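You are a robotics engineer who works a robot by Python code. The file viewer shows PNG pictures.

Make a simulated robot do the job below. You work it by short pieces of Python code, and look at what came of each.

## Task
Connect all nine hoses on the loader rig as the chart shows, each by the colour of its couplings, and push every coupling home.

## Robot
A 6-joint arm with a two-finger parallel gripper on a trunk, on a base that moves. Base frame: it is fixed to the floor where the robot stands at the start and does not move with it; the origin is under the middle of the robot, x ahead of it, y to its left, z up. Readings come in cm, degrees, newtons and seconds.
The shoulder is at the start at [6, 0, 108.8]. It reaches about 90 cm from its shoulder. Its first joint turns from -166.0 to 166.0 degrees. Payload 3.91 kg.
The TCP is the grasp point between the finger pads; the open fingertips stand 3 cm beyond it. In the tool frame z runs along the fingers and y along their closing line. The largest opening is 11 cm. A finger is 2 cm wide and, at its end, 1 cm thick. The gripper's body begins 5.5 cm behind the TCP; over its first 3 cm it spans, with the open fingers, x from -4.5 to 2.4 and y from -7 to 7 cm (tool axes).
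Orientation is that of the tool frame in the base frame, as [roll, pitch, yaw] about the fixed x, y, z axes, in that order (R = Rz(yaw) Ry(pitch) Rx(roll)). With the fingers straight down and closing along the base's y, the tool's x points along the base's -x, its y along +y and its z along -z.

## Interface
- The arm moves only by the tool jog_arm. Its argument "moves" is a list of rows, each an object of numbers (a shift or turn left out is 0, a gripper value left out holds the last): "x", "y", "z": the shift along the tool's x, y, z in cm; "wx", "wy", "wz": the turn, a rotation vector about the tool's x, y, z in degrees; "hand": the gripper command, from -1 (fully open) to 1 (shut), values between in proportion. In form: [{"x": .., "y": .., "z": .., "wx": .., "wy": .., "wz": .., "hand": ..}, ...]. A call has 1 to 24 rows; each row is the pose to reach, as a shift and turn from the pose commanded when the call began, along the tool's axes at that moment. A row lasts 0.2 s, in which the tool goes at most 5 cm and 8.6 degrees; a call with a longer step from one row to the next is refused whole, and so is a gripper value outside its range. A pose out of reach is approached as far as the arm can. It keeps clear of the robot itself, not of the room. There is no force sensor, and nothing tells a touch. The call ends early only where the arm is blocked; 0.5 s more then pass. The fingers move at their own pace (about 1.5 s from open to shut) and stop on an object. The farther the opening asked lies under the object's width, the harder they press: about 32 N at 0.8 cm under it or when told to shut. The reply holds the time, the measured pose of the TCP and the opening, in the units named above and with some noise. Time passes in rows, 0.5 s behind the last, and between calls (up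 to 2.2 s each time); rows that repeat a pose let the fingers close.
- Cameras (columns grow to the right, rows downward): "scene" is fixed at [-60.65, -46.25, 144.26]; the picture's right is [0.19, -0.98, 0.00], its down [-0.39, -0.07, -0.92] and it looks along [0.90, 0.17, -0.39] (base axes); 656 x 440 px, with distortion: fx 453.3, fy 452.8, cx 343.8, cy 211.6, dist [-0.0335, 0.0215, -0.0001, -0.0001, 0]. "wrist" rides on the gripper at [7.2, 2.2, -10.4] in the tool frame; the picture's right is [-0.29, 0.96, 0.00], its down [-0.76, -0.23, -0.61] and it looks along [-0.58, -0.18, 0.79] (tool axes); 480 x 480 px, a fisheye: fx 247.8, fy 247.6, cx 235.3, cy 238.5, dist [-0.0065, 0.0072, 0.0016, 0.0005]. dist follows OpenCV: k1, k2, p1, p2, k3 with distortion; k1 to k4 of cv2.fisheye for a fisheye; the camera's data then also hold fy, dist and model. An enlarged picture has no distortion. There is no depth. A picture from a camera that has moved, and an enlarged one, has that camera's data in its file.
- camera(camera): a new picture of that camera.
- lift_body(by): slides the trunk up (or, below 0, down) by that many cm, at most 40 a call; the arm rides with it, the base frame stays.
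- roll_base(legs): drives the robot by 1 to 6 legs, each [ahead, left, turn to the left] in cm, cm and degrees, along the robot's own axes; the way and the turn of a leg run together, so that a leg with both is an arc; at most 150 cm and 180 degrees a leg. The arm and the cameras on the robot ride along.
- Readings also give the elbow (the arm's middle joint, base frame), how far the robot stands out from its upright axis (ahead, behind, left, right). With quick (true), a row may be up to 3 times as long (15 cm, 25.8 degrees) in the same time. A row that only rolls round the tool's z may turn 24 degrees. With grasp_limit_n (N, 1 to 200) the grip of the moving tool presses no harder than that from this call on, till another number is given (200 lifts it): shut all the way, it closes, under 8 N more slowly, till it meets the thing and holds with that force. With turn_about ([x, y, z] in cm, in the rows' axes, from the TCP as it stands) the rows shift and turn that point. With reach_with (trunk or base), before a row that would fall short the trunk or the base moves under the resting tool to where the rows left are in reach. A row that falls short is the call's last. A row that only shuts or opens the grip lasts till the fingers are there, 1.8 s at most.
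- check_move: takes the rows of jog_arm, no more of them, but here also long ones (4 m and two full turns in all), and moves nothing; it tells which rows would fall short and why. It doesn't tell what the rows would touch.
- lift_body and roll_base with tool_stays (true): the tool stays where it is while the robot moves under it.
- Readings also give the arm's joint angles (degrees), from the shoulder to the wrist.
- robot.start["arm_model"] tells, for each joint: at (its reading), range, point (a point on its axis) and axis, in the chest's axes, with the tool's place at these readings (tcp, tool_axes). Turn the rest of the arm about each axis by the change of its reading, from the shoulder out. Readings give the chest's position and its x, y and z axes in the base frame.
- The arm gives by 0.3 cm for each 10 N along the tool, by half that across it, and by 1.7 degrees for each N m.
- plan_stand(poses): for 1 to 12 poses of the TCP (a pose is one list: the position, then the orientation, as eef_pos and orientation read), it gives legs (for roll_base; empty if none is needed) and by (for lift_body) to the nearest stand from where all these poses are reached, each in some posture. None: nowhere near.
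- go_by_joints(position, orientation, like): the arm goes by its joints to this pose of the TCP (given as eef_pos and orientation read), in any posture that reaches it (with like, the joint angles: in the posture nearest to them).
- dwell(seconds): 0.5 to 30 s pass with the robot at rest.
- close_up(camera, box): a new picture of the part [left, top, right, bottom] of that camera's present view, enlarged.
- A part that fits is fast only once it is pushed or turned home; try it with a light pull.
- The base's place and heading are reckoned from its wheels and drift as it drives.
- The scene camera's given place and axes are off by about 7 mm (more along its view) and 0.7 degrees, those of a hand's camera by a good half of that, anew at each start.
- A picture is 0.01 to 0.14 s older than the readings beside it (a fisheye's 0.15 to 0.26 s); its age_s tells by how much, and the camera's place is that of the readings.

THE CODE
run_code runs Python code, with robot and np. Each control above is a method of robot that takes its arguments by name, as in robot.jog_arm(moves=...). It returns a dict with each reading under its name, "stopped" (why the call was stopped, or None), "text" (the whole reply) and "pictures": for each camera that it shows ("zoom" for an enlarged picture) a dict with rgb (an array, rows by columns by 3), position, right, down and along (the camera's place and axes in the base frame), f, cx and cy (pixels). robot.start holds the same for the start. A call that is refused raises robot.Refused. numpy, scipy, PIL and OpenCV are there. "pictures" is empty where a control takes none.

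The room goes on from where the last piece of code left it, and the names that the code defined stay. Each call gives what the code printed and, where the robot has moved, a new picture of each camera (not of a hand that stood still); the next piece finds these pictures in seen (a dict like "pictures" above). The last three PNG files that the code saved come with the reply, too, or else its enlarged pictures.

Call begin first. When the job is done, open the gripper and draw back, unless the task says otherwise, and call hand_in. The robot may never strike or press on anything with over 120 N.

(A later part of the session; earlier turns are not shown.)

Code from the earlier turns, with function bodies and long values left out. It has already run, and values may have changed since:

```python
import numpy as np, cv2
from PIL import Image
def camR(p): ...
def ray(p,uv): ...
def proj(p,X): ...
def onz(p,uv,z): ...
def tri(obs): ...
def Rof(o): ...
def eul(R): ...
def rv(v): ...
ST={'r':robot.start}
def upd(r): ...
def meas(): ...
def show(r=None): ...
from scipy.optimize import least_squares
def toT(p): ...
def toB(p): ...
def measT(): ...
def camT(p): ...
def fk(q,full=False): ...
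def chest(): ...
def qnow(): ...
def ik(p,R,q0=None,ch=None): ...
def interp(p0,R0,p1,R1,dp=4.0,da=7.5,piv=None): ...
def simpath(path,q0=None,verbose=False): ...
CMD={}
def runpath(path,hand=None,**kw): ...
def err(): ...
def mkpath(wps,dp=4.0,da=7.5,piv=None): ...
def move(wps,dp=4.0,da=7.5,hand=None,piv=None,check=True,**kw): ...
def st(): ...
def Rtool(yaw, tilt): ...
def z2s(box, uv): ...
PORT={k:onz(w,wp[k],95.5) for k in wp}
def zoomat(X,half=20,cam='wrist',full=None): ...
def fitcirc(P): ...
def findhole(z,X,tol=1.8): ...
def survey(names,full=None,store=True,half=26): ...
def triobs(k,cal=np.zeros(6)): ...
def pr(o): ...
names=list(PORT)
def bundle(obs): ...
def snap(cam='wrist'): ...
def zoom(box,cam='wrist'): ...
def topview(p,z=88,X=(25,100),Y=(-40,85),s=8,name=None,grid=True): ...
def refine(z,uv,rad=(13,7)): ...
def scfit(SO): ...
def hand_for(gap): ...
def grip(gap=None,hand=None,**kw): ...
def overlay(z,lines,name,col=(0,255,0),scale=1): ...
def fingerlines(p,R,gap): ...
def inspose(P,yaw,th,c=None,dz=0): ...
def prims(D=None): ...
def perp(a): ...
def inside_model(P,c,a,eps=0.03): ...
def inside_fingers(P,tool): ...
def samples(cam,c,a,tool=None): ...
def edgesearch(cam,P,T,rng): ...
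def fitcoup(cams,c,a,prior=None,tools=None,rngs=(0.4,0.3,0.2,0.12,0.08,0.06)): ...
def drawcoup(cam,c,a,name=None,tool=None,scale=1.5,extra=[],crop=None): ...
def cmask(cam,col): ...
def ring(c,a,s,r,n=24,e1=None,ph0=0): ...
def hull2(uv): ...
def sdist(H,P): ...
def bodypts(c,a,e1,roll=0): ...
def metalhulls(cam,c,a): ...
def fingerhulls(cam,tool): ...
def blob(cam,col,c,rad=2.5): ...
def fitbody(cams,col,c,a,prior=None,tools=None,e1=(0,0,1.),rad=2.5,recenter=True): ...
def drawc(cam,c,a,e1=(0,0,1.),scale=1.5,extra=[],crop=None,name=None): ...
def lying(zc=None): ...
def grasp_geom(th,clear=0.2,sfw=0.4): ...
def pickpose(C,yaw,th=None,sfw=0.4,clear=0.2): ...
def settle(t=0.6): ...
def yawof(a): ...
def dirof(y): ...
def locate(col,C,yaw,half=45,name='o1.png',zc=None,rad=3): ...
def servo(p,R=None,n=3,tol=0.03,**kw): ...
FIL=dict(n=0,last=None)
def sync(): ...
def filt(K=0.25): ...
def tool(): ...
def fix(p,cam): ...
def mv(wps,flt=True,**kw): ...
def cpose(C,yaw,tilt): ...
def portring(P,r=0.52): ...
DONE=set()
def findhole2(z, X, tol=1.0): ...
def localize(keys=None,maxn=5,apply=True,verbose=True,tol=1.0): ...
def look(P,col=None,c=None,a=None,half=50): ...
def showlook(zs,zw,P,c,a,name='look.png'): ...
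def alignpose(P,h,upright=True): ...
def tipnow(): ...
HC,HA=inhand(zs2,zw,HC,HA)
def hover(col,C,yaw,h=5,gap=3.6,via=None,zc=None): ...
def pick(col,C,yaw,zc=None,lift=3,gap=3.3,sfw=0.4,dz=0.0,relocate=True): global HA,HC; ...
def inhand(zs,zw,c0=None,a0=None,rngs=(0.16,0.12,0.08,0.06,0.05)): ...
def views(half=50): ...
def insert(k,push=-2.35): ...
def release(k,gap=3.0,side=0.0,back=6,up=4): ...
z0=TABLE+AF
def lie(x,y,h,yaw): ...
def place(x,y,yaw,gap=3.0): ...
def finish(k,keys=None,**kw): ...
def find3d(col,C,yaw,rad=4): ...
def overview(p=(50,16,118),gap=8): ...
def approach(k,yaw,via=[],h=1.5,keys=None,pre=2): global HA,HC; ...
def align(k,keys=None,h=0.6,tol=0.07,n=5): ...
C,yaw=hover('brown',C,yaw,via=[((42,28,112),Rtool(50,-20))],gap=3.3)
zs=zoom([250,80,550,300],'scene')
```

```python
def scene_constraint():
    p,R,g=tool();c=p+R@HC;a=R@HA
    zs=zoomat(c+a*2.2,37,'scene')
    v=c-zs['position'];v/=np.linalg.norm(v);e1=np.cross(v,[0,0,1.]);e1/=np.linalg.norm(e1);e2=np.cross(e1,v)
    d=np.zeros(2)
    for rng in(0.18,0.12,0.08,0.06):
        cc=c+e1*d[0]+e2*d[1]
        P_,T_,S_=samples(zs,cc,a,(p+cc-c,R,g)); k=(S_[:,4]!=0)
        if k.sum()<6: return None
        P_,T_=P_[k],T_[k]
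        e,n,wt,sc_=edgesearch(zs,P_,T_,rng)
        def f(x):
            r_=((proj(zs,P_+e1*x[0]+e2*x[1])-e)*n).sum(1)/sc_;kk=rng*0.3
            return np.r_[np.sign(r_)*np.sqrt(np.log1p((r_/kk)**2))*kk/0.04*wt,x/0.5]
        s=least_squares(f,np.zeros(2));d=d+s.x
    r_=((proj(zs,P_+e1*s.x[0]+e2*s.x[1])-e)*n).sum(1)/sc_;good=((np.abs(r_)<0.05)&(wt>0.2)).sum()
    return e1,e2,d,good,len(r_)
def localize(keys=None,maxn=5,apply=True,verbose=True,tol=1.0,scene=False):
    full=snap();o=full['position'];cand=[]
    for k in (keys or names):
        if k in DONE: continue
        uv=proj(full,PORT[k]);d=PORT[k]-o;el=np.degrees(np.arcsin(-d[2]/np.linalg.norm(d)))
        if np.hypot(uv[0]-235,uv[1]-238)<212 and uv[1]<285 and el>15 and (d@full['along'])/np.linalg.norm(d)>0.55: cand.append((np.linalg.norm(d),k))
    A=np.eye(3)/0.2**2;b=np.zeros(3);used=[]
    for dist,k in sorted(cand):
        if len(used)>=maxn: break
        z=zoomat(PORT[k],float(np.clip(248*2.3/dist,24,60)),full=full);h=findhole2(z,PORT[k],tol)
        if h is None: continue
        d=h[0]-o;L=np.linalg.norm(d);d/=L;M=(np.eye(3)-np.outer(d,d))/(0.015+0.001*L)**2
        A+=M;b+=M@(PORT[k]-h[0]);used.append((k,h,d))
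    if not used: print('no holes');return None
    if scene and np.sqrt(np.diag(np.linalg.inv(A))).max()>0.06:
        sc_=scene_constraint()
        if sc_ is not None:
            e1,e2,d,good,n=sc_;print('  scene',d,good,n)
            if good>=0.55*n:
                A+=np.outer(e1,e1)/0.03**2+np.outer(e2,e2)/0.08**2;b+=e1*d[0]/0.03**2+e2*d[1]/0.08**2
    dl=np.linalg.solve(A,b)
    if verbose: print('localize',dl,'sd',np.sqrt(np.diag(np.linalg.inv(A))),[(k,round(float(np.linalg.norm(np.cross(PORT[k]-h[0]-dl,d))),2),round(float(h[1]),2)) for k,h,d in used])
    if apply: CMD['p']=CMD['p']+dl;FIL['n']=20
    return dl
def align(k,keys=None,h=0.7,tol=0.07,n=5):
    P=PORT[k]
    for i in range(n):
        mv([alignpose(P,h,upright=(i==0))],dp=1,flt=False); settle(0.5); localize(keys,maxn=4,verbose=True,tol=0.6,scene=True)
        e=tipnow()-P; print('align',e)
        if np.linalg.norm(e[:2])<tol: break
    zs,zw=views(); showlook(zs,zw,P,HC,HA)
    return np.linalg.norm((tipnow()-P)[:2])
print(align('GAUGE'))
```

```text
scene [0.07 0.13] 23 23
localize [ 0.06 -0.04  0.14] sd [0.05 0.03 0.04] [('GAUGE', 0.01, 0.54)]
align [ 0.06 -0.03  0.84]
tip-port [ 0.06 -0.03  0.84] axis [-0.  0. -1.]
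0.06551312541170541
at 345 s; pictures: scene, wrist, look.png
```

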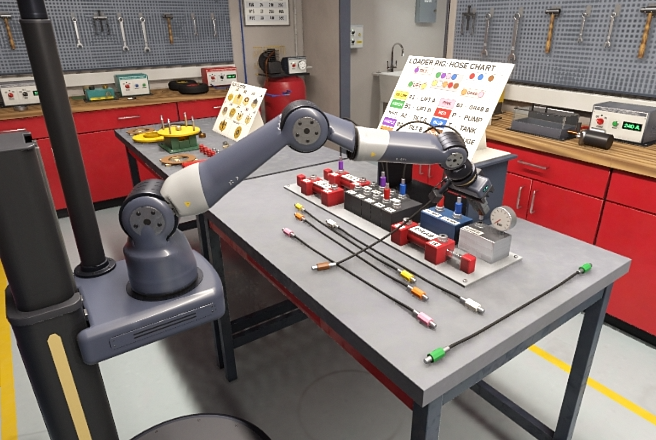

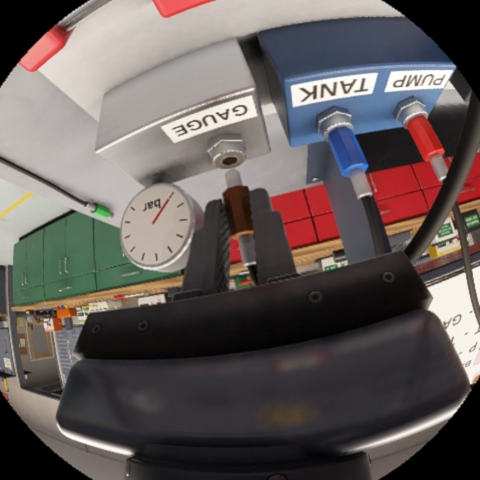

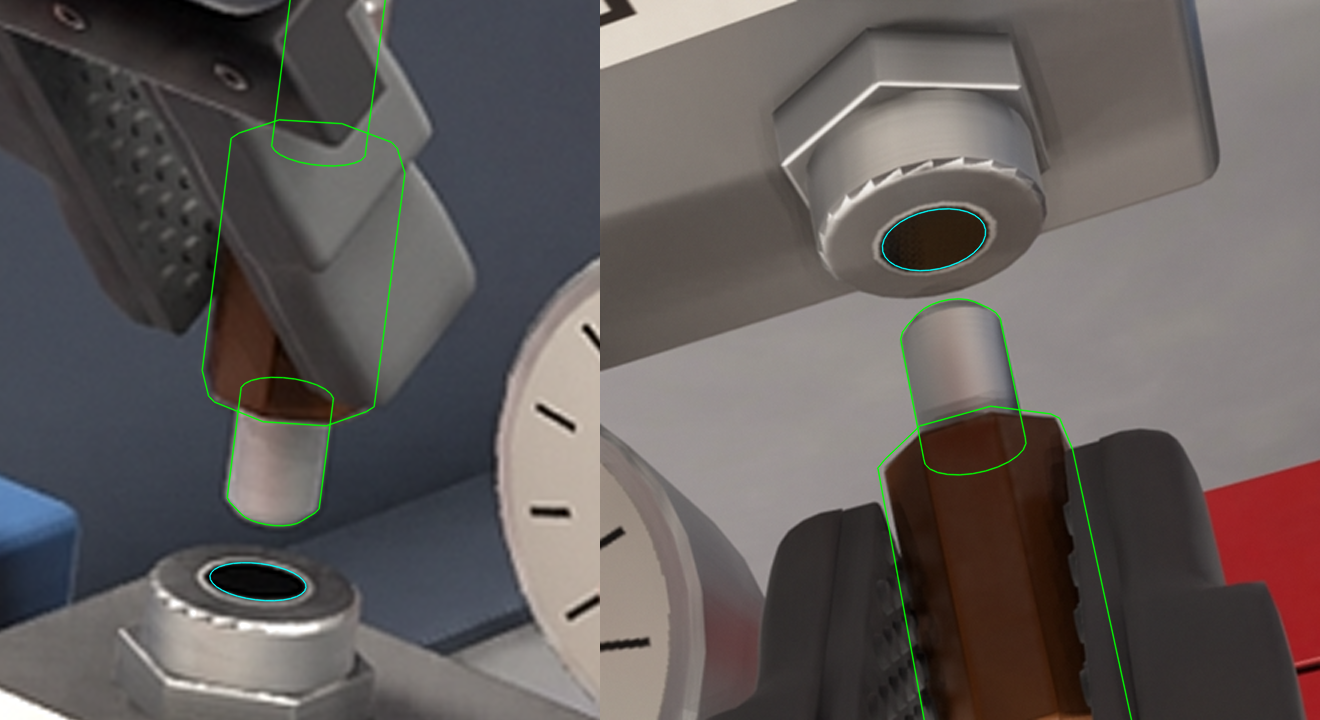

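```python
ok=insert('GAUGE'); print(ok)
if ok:
    release('GAUGE',side=-4)
    mv([((58,-10,114),Rtool(0,20))])
    overview((50,10,118))
```

```text
h -0.55 lag [-0.05  0.24  0.08] rot [-0.03 -0.37 -0.14] depth -0.47 gap 1.6
 h -2.35 lag [-0.13  0.17  0.89] rot [-0.03 -1.27 -0.15] depth -1.46 gap 1.6
 h -1.45 lag [-0.    0.17  0.06] rot [-0.03 -0.47 -0.04] depth -1.39 gap 1.6
 h -1.0 lag [-0.01  0.08 -0.48] rot [0.13 0.03 0.08] depth -1.48 gap 1.6
 h -1.4 lag [-0.08  0.1  -0.1 ] rot [-0.11 -0.17 -0.21] depth -1.5 gap 1.6
True
T pos [ 69.27 -11.54 105.52] err [-0.13  0.2  -0.06] [0. 0. 0.] gap 3.0 q [ 31.8  53.   52.1  28.2  43.7 -46.2] chest [  0.07  19.02 108.89] t 356.6
T pos [ 50.13  10.15 117.77] err [ 0.1   0.11 -0.18] [0. 0. 0.] gap 7.99 q [ 11.9  23.3  70.3   0.   86.2 -11.4] chest [ -0.02  19.05 108.86] t 360.8
at 361 s; pictures: scene, wrist, ins.png, top.png
```

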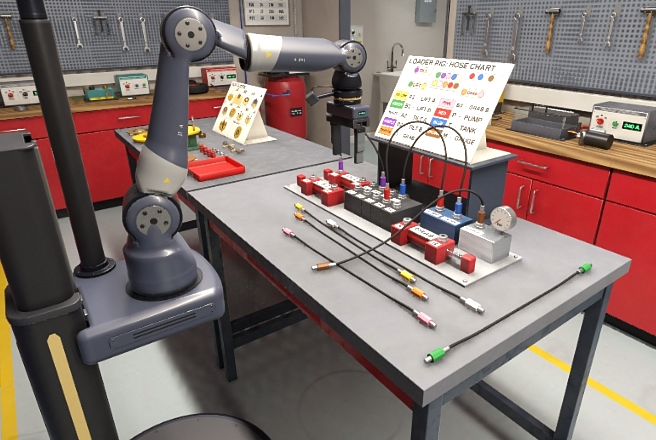

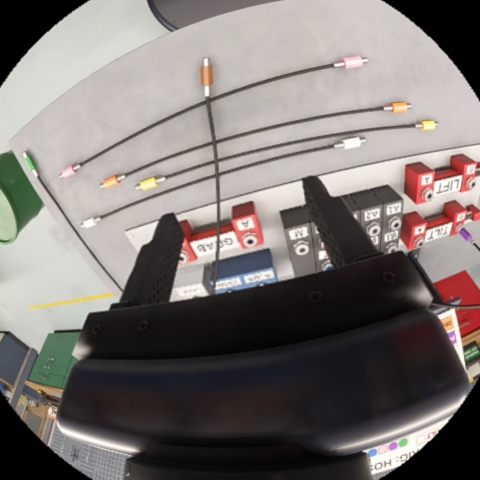

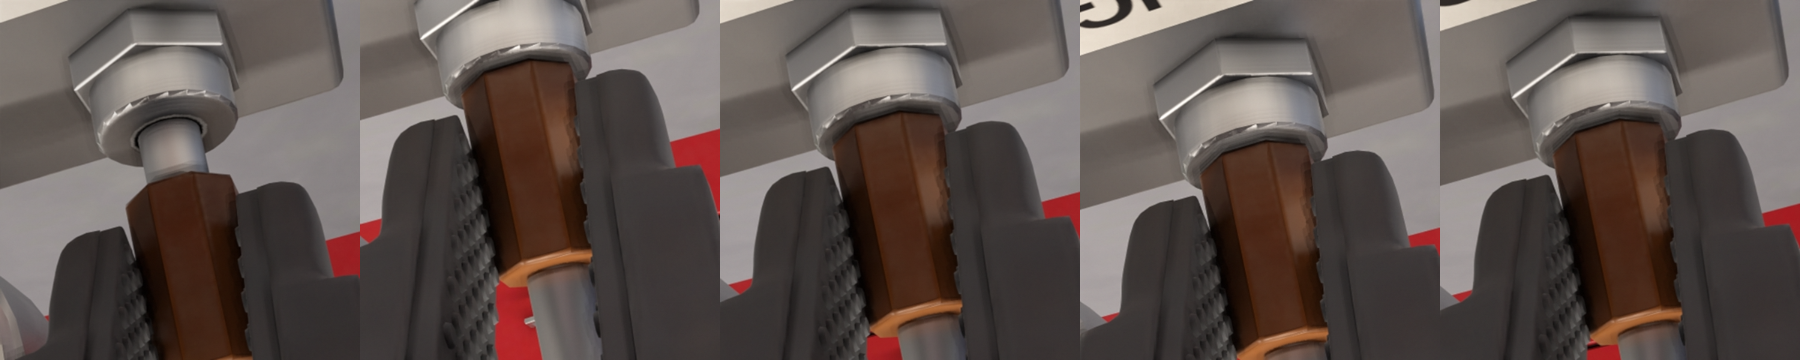

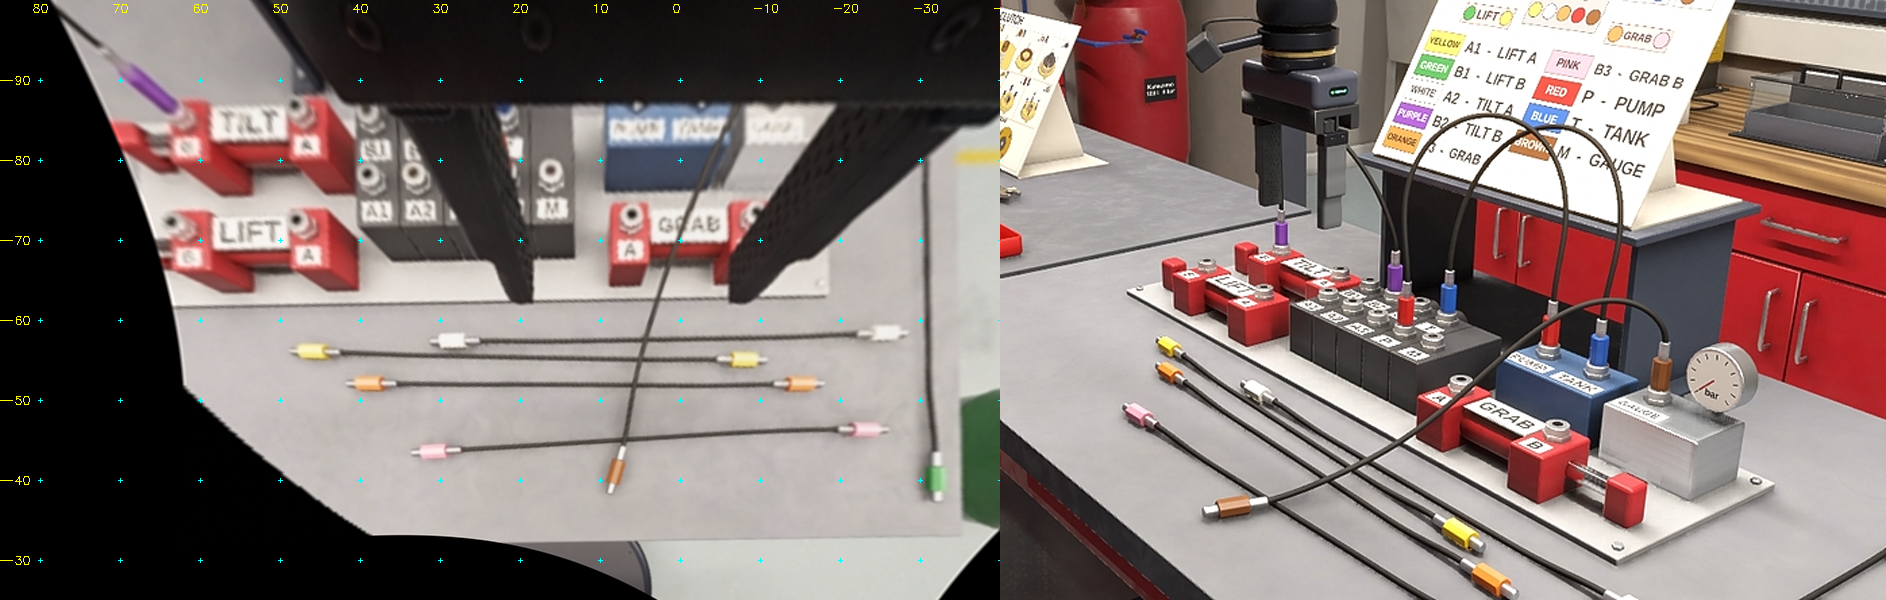

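```python
C=np.array([41.2,8.0,z0]);yaw=164
C,yaw=hover('brown',C,yaw,gap=3.3)
pick('brown',C,yaw,gap=3.1)
if 1.45<ST['r']['finger_gap']<1.75:
    mv([cpose((44,9,100),-16,-25),cpose((52,12,104),-5,15),cpose((62,13,105),10,40)],dp=2.5,da=6); st()
    zs,zw=approach('M',10)
```

```text
sim 0.0 4.8 [17.46 62.83 67.84 -0.73 99.27 -0.71] [12.63 26.48 65.79 -0.9  90.64 -9.95] [ 17.46  62.83  70.01  -0.31 110.94  -0.71]
T pos [44.27  7.05 95.55] err [ 0.19 -0.11 -0.16] [ 0.03 -0.11  0.02] gap 3.34 q [ 17.6  59.   65.2  -0.8 105.6  -0.6] chest [  0.02  19.02 108.86] t 364.0
brown at [41.01  8.48 88.76] yaw 164.9 [0.021]
brown at [41.11  8.27 88.75] yaw 165.0 [0.027]
T pos [43.04  7.85 90.66] err [ 0.05  0.06 -0.08] [0. 0. 0.] gap 3.15 q [16.9 62.7 68.1 -0.9 99.1 -1.2] chest [  0.02  19.02 108.86] t 366.6
gap 1.62
T pos [42.86  7.75 93.64] err [-0.1  -0.03 -0.07] [0. 0. 0.] gap 1.62 q [ 17.   59.3  68.9  -1.  101.8  -1.3] chest [  0.02  19.02 108.86] t 368.7
T pos [ 60.16  12.63 107.03] err [0.09 0.05 0.07] [0. 0. 0.] gap 1.61 q [ 12.4  28.1  91.9  32.8  25.7 -47.5] chest [ -0.02  19.05 108.86] t 372.6
sim 0.0 6.3 [  7.43  47.7   75.68  31.85  20.71 -43.28] [  7.43  31.89  74.29  25.49  20.71 -44.29] [ 10.81  47.7   87.65  31.85  26.77 -36.7 ]
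localize [-0.14  0.   -0.  ] sd [0.03 0.02 0.03] [('GRABA', 0.02, 0.55), ('M', 0.02, 0.55), ('A3', 0.01, 0.54), ('A2', 0.02, 0.54)]
T pos [ 69.79  15.13 102.8 ] err [ 0.05 -0.02  0.04] [0. 0. 0.] gap 1.61 q [  7.5  43.8  74.7  26.4  24.9 -37.3] chest [  0.03  19.05 108.86] t 375.7
inhand [-0.02  0.02  0.03] pitch 49.6 side 0.2 [(36, 52), (22, 34)]
tip-port [-0.14  0.02  1.51] axis [-0.  0. -1.]
at 376 s; pictures: scene, wrist, o1.png, pick.png, look.png
```

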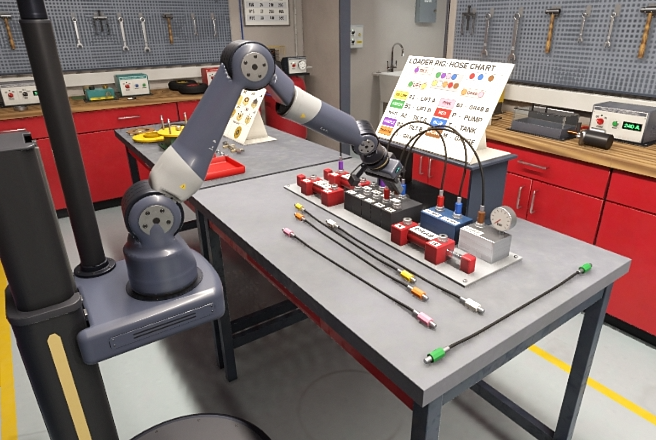

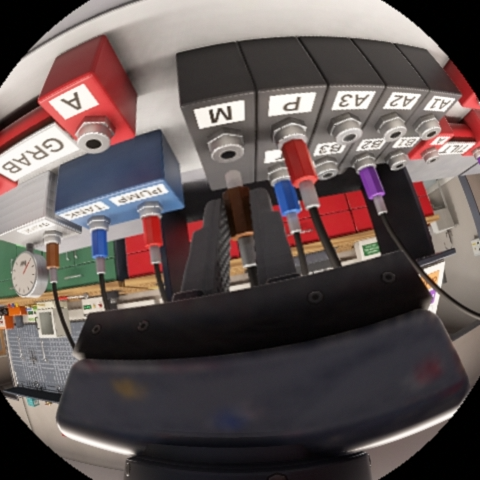

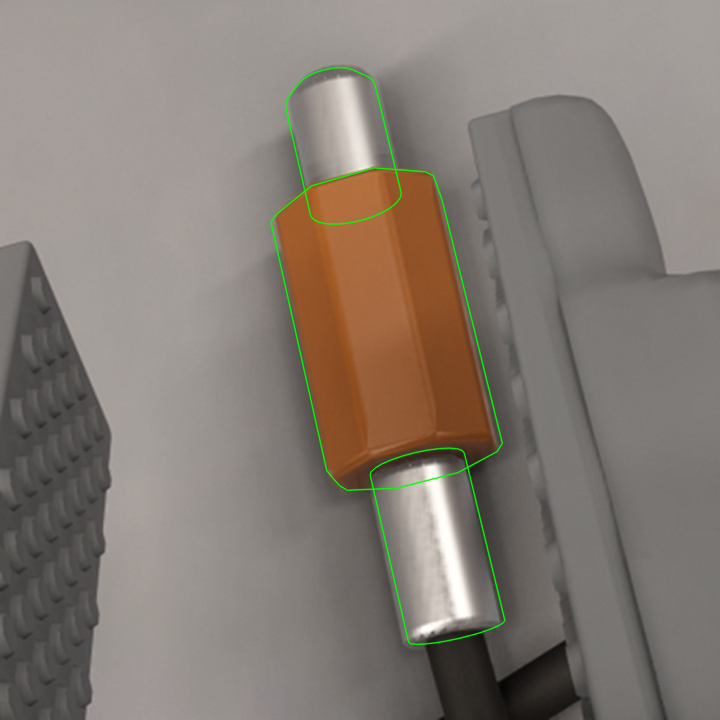

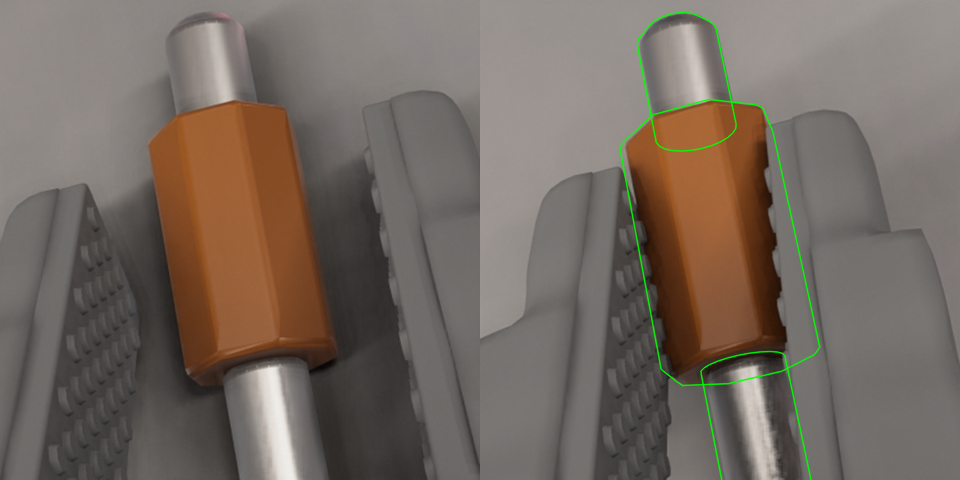

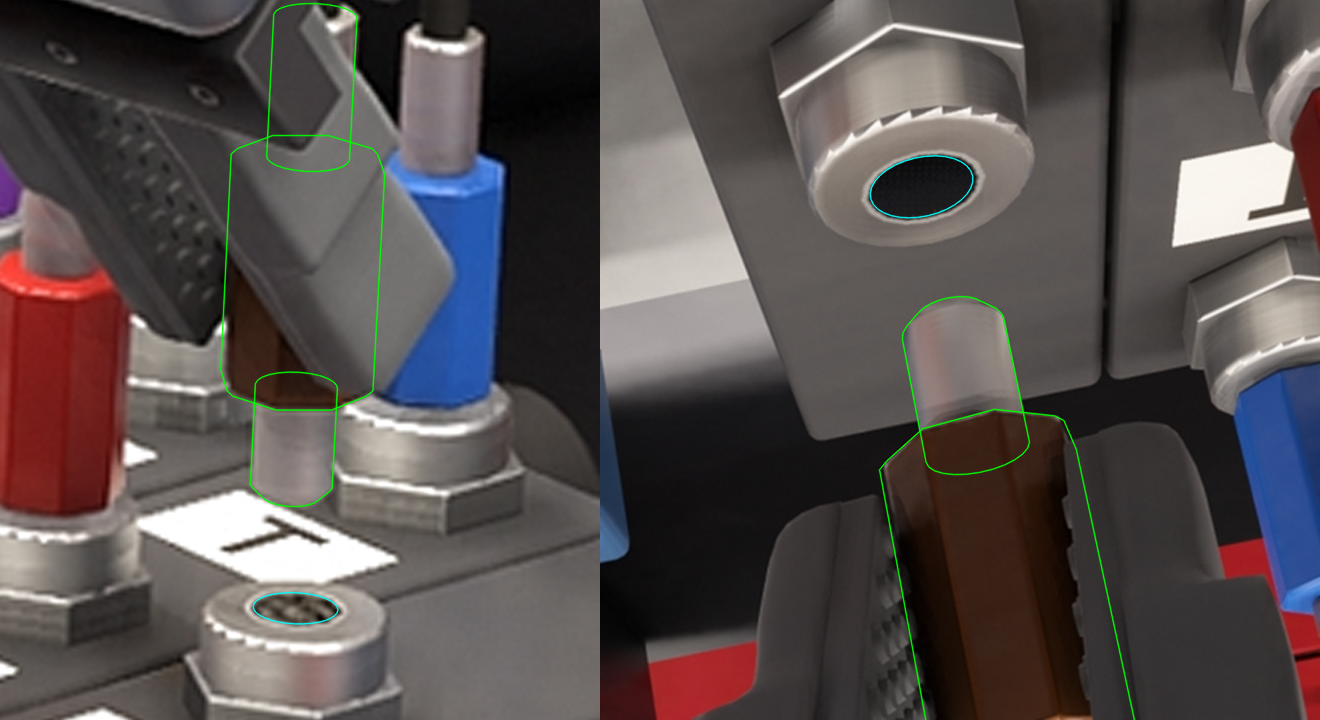

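```python
if finish('M'): overview((48,10,118))
```

```text
localize [ 0.04 -0.03 -0.01] sd [0.03 0.02 0.02] [('GRABA', 0.03, 0.55), ('M', 0.02, 0.55), ('A3', 0.01, 0.54), ('A2', 0.03, 0.54)]
align [ 0.   -0.01  0.67]
tip-port [ 0.   -0.01  0.67] axis [-0.01  0.   -1.  ]
 h -0.55 lag [-0.02  0.19  0.24] rot [-0.09  0.34  0.01] depth -0.31 gap 1.61
 h -2.35 lag [ 0.05 -0.08  0.9 ] rot [-0.02 -0.06 -0.09] depth -1.45 gap 1.61
 h -1.45 lag [ 0.11 -0.06  0.04] rot [-0.2   0.52 -0.16] depth -1.41 gap 1.61
 h -1.0 lag [ 0.01 -0.02 -0.27] rot [-0.22  0.62  0.04] depth -1.27 gap 1.61
 h -1.4 lag [-0.01 -0.02  0.12] rot [-0.22  0.62 -0.06] depth -1.28 gap 1.61
latched True
T pos [ 60.6   13.93 105.56] err [-0.11  0.25  0.13] [0. 0. 0.] gap 2.97 q [ 10.7  30.   92.6  35.   22.8 -48.4] chest [  0.    19.   108.88] t 387.9
T pos [ 48.11  10.13 118.  ] err [ 0.09  0.1  -0.  ] [0. 0. 0.] gap 7.96 q [ 12.4  20.   74.3  -0.1  85.3 -12. ] chest [ -0.01  19.   108.88] t 390.8
at 391 s; pictures: scene, wrist, look.png, ins.png, top.png
```

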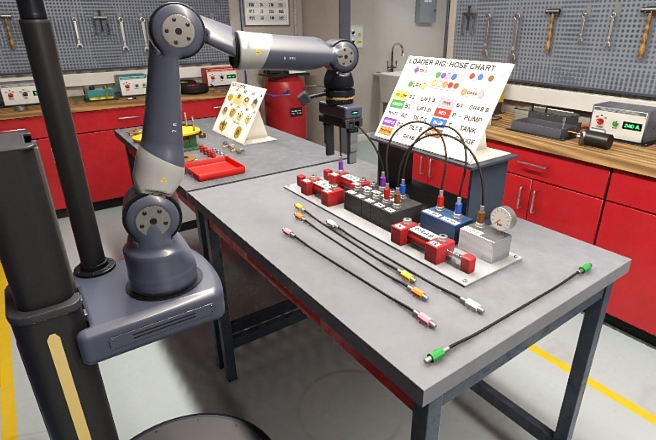

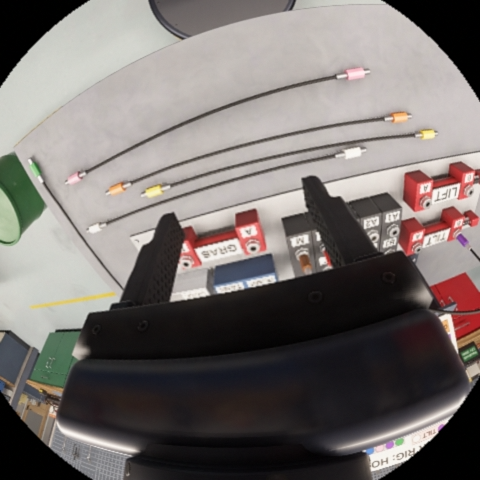

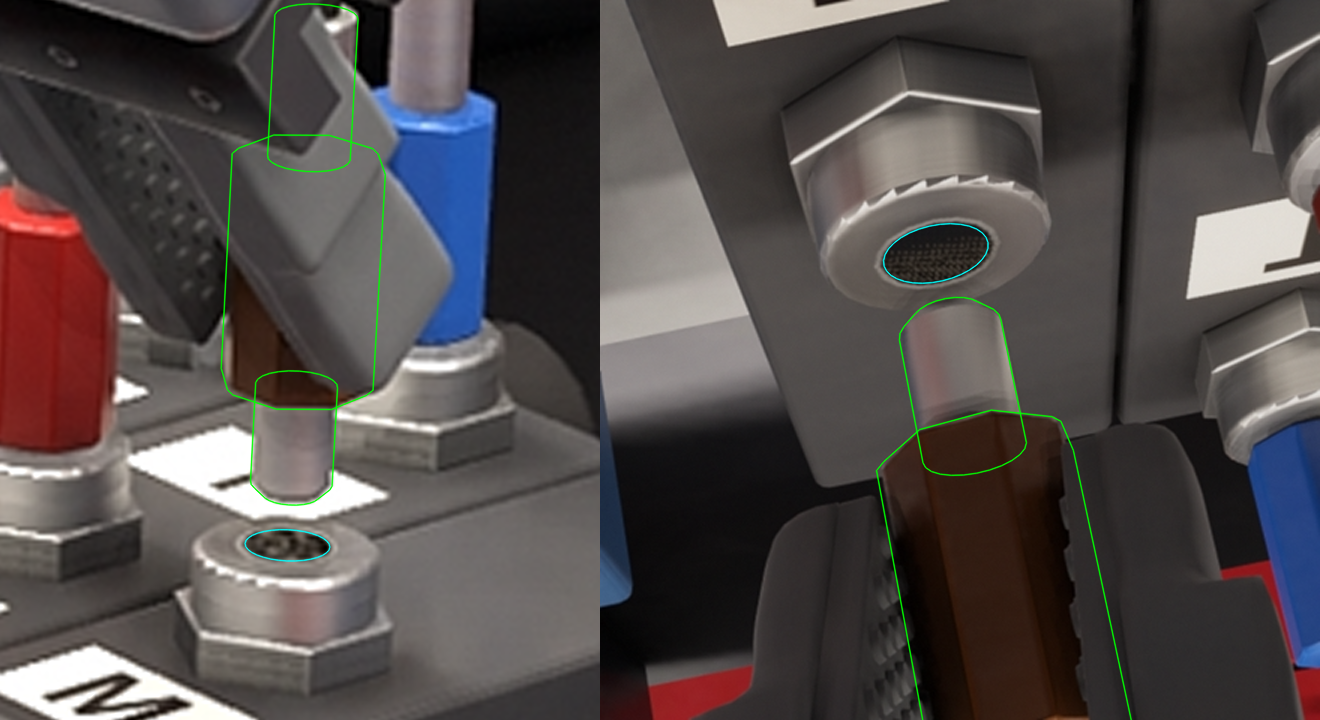

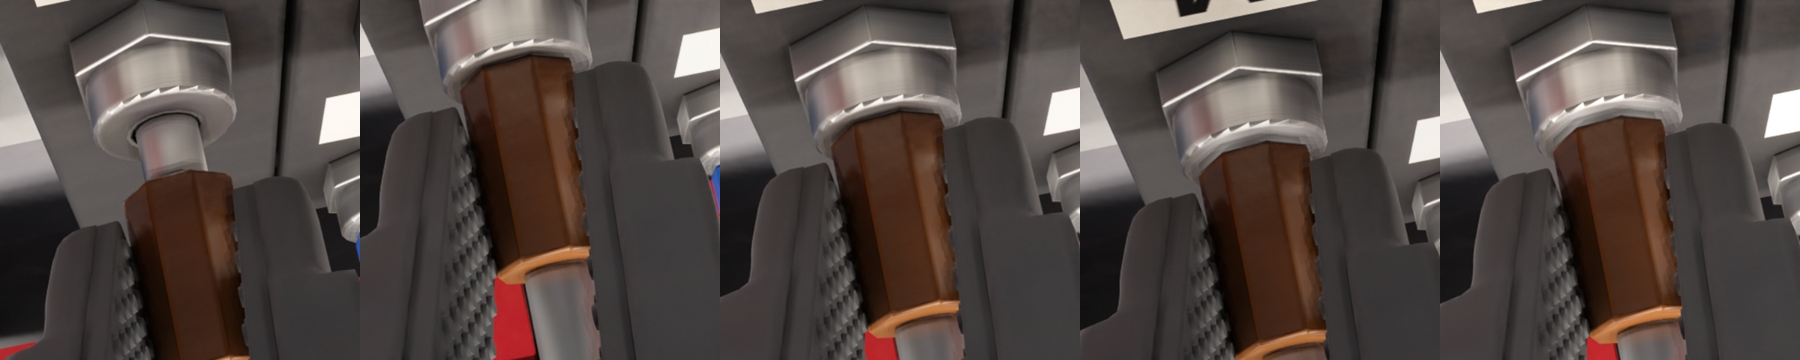

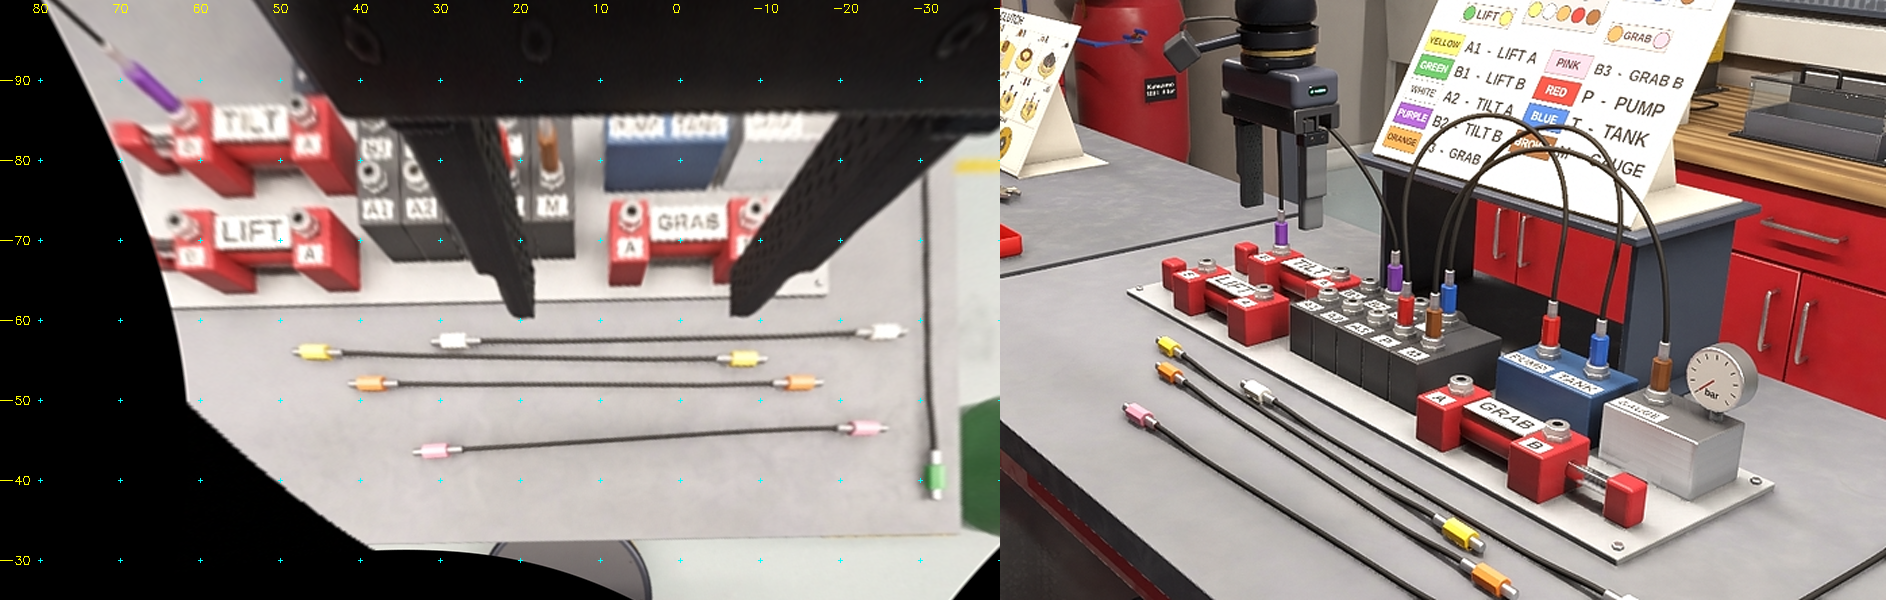

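```python
C=np.array([46.4,-22.5,z0]);yaw=-90
C,yaw=hover('pink',C,yaw,via=[((46,-8,112),Rtool(50,-20))],gap=3.3)
pick('pink',C,yaw,gap=3.1)
if 1.45<ST['r']['finger_gap']<1.75:
    mv([cpose((47,-17,100),90,-25),cpose((52,-11,104),55,15),cpose((60,-8,104),15,40)],dp=2.5,da=6); st()
    zs,zw=approach('GRABB',5)
```

```text
sim 0.0 10.1 [ 31.07  55.33  85.92 -81.55  41.83 -53.83] [ 14.68  21.55  69.03 -81.55  41.83 -79.43] [ 31.07  55.33  87.59  -1.82  87.53 -20.37]
T pos [ 46.53 -19.74  95.62] err [ 0.1  -0.13 -0.1 ] [ 0.1  -0.06  0.08] gap 3.35 q [ 30.   48.7  87.1 -75.   43.8 -61.7] chest [  0.01  18.95 108.88] t 395.9
pink at [ 46.25 -22.45  88.76] yaw -89.4 [0.041]
pink at [ 46.28 -22.41  88.75] yaw -89.2 [0.047]
T pos [ 46.35 -20.24  90.84] err [0.07 0.17 0.06] [0. 0. 0.] gap 3.09 q [ 31.   54.6  86.9 -82.4  41.3 -53.7] chest [  0.02  18.95 108.88] t 398.1
gap 1.58
T pos [ 46.21 -20.2   94.01] err [-0.05  0.16  0.17] [0. 0. 0.] gap 1.58 q [ 31.1  50.7  87.6 -78.7  41.9 -58.6] chest [  0.01  18.95 108.88] t 400.3
T pos [ 57.94  -8.49 106.02] err [-0.11  0.08  0.06] [0. 0. 0.] gap 1.57 q [ 38.9  39.6  75.9  45.1  47.4 -80. ] chest [  0.01  18.95 108.88] t 405.1
sim 0.0 10.7 [ 29.32  52.52  68.75  43.49  31.26 -66.2 ] [ 29.31  41.87  67.56  38.17  31.26 -71.15] [ 34.61  52.52  73.72  43.49  41.53 -60.49]
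localize [-0.16  0.03  0.06] sd [0.06 0.03 0.04] [('GRABB', 0.01, 0.55), ('GRABA', 0.01, 0.53)]
T pos [ 66.41  -5.94 101.57] err [-0.05  0.04 -0.03] [-0.08 -0.01 -0.06] gap 1.57 q [ 29.5  48.6  68.1  39.2  34.8 -60.8] chest [  0.02  18.95 108.88] t 407.5
inhand [ 0.08 -0.02  0.21] pitch 50.1 side -0.2 [(26, 47), (29, 34)]
tip-port [-0.13  0.04  1.34] axis [ 0. -0. -1.]
at 407 s; pictures: scene, wrist, o1.png, pick.png, look.png
```

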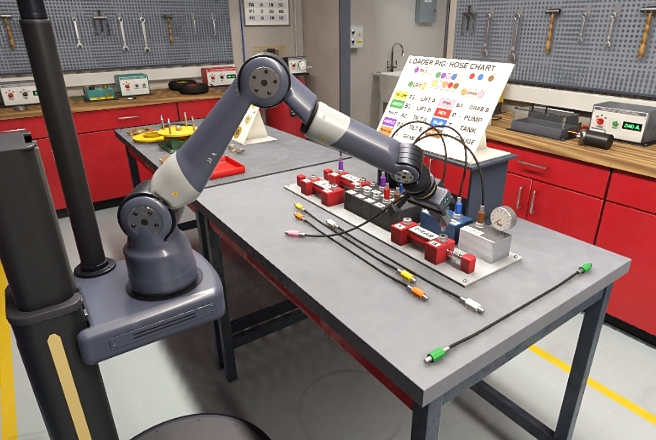

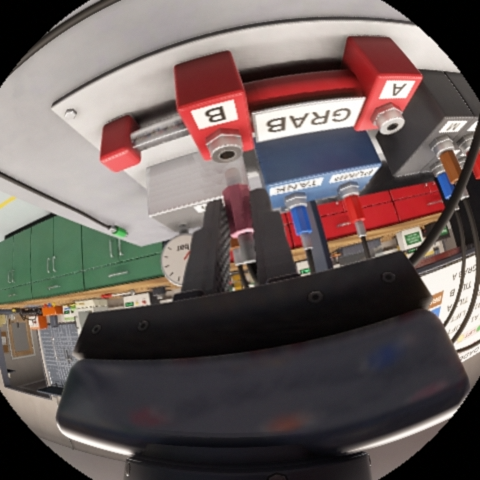

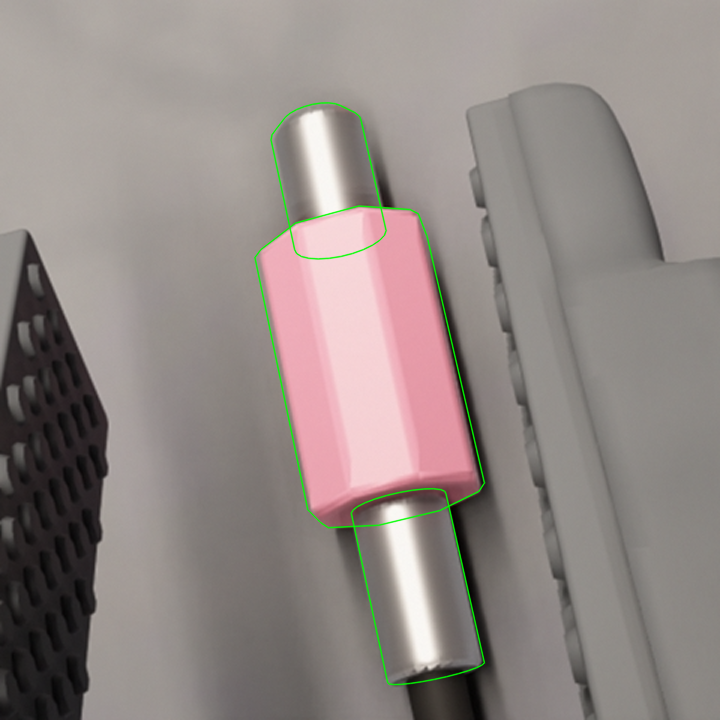

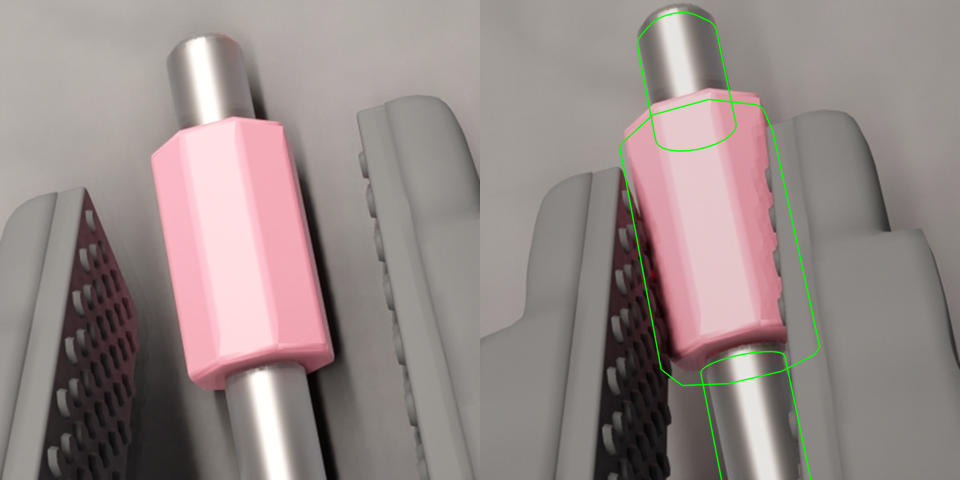

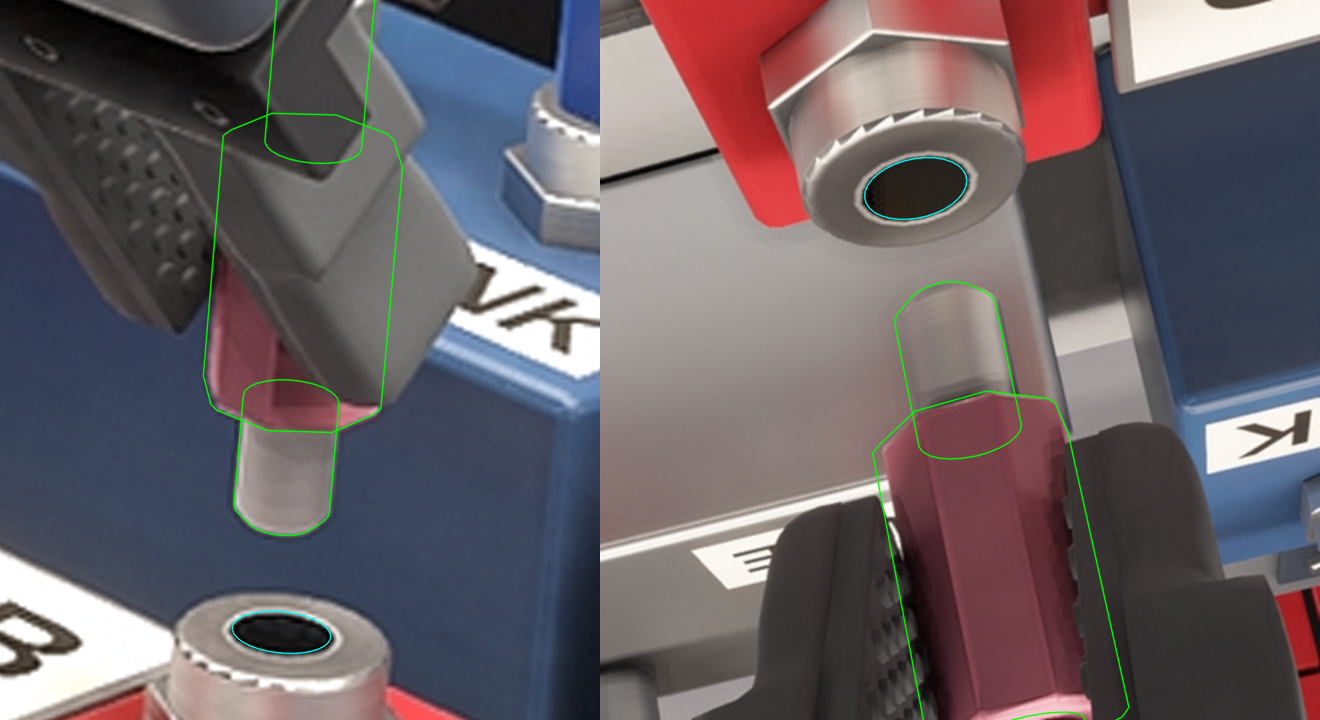

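```python
HC[1]=0.095;HA[1]=0.003
if finish('GRABB',side=-3):
    mv([((54,-8,114),Rtool(0,20))])
    overview((48,18,118))
```

```text
localize [ 0.12 -0.07  0.11] sd [0.06 0.03 0.04] [('GRABB', 0.0, 0.54), ('GRABA', 0.01, 0.53)]
align [ 0.1  -0.08  0.81]
localize [ 0.06  0.06 -0.02] sd [0.06 0.03 0.04] [('GRABB', 0.0, 0.55), ('GRABA', 0.0, 0.54)]
align [0.06 0.07 0.68]
localize [ 0.02  0.01 -0.01] sd [0.06 0.03 0.04] [('GRABB', 0.0, 0.55), ('GRABA', 0.0, 0.54)]
align [0.02 0.01 0.69]
tip-port [0.02 0.01 0.69] axis [-0.  0. -1.]
 h -0.55 lag [-0.05  0.11 -0.  ] rot [ 0.01  0.08 -0.06] depth -0.55 gap 1.57
 h -2.35 lag [-0.14  0.06  0.87] rot [ 0.16 -0.71  0.31] depth -1.48 gap 1.57
 h -1.45 lag [-0.04  0.08  0.02] rot [ 0.18 -0.11  0.07] depth -1.43 gap 1.57
 h -1.0 lag [-0.06  0.07 -0.43] rot [ 0.15  0.29 -0.03] depth -1.43 gap 1.57
 h -1.4 lag [-0.11  0.07 -0.05] rot [ 0.16  0.09 -0.03] depth -1.45 gap 1.57
latched True
T pos [ 57.61  -9.78 104.27] err [-0.02  0.05 -0.11] [0. 0. 0.] gap 2.98 q [ 38.3  39.4  79.   43.3  38.8 -72. ] chest [  0.01  18.93 108.82] t 421.7
T pos [ 47.89  18.11 118.05] err [-0.08  0.08  0.03] [-0.1  0.   0.1] gap 8.05 q [ 1.9 18.5 76.3  0.  85.  -1.2] chest [ -0.    19.01 108.82] t 426.2
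at 426 s; pictures: scene, wrist, look.png, ins.png, top.png
```

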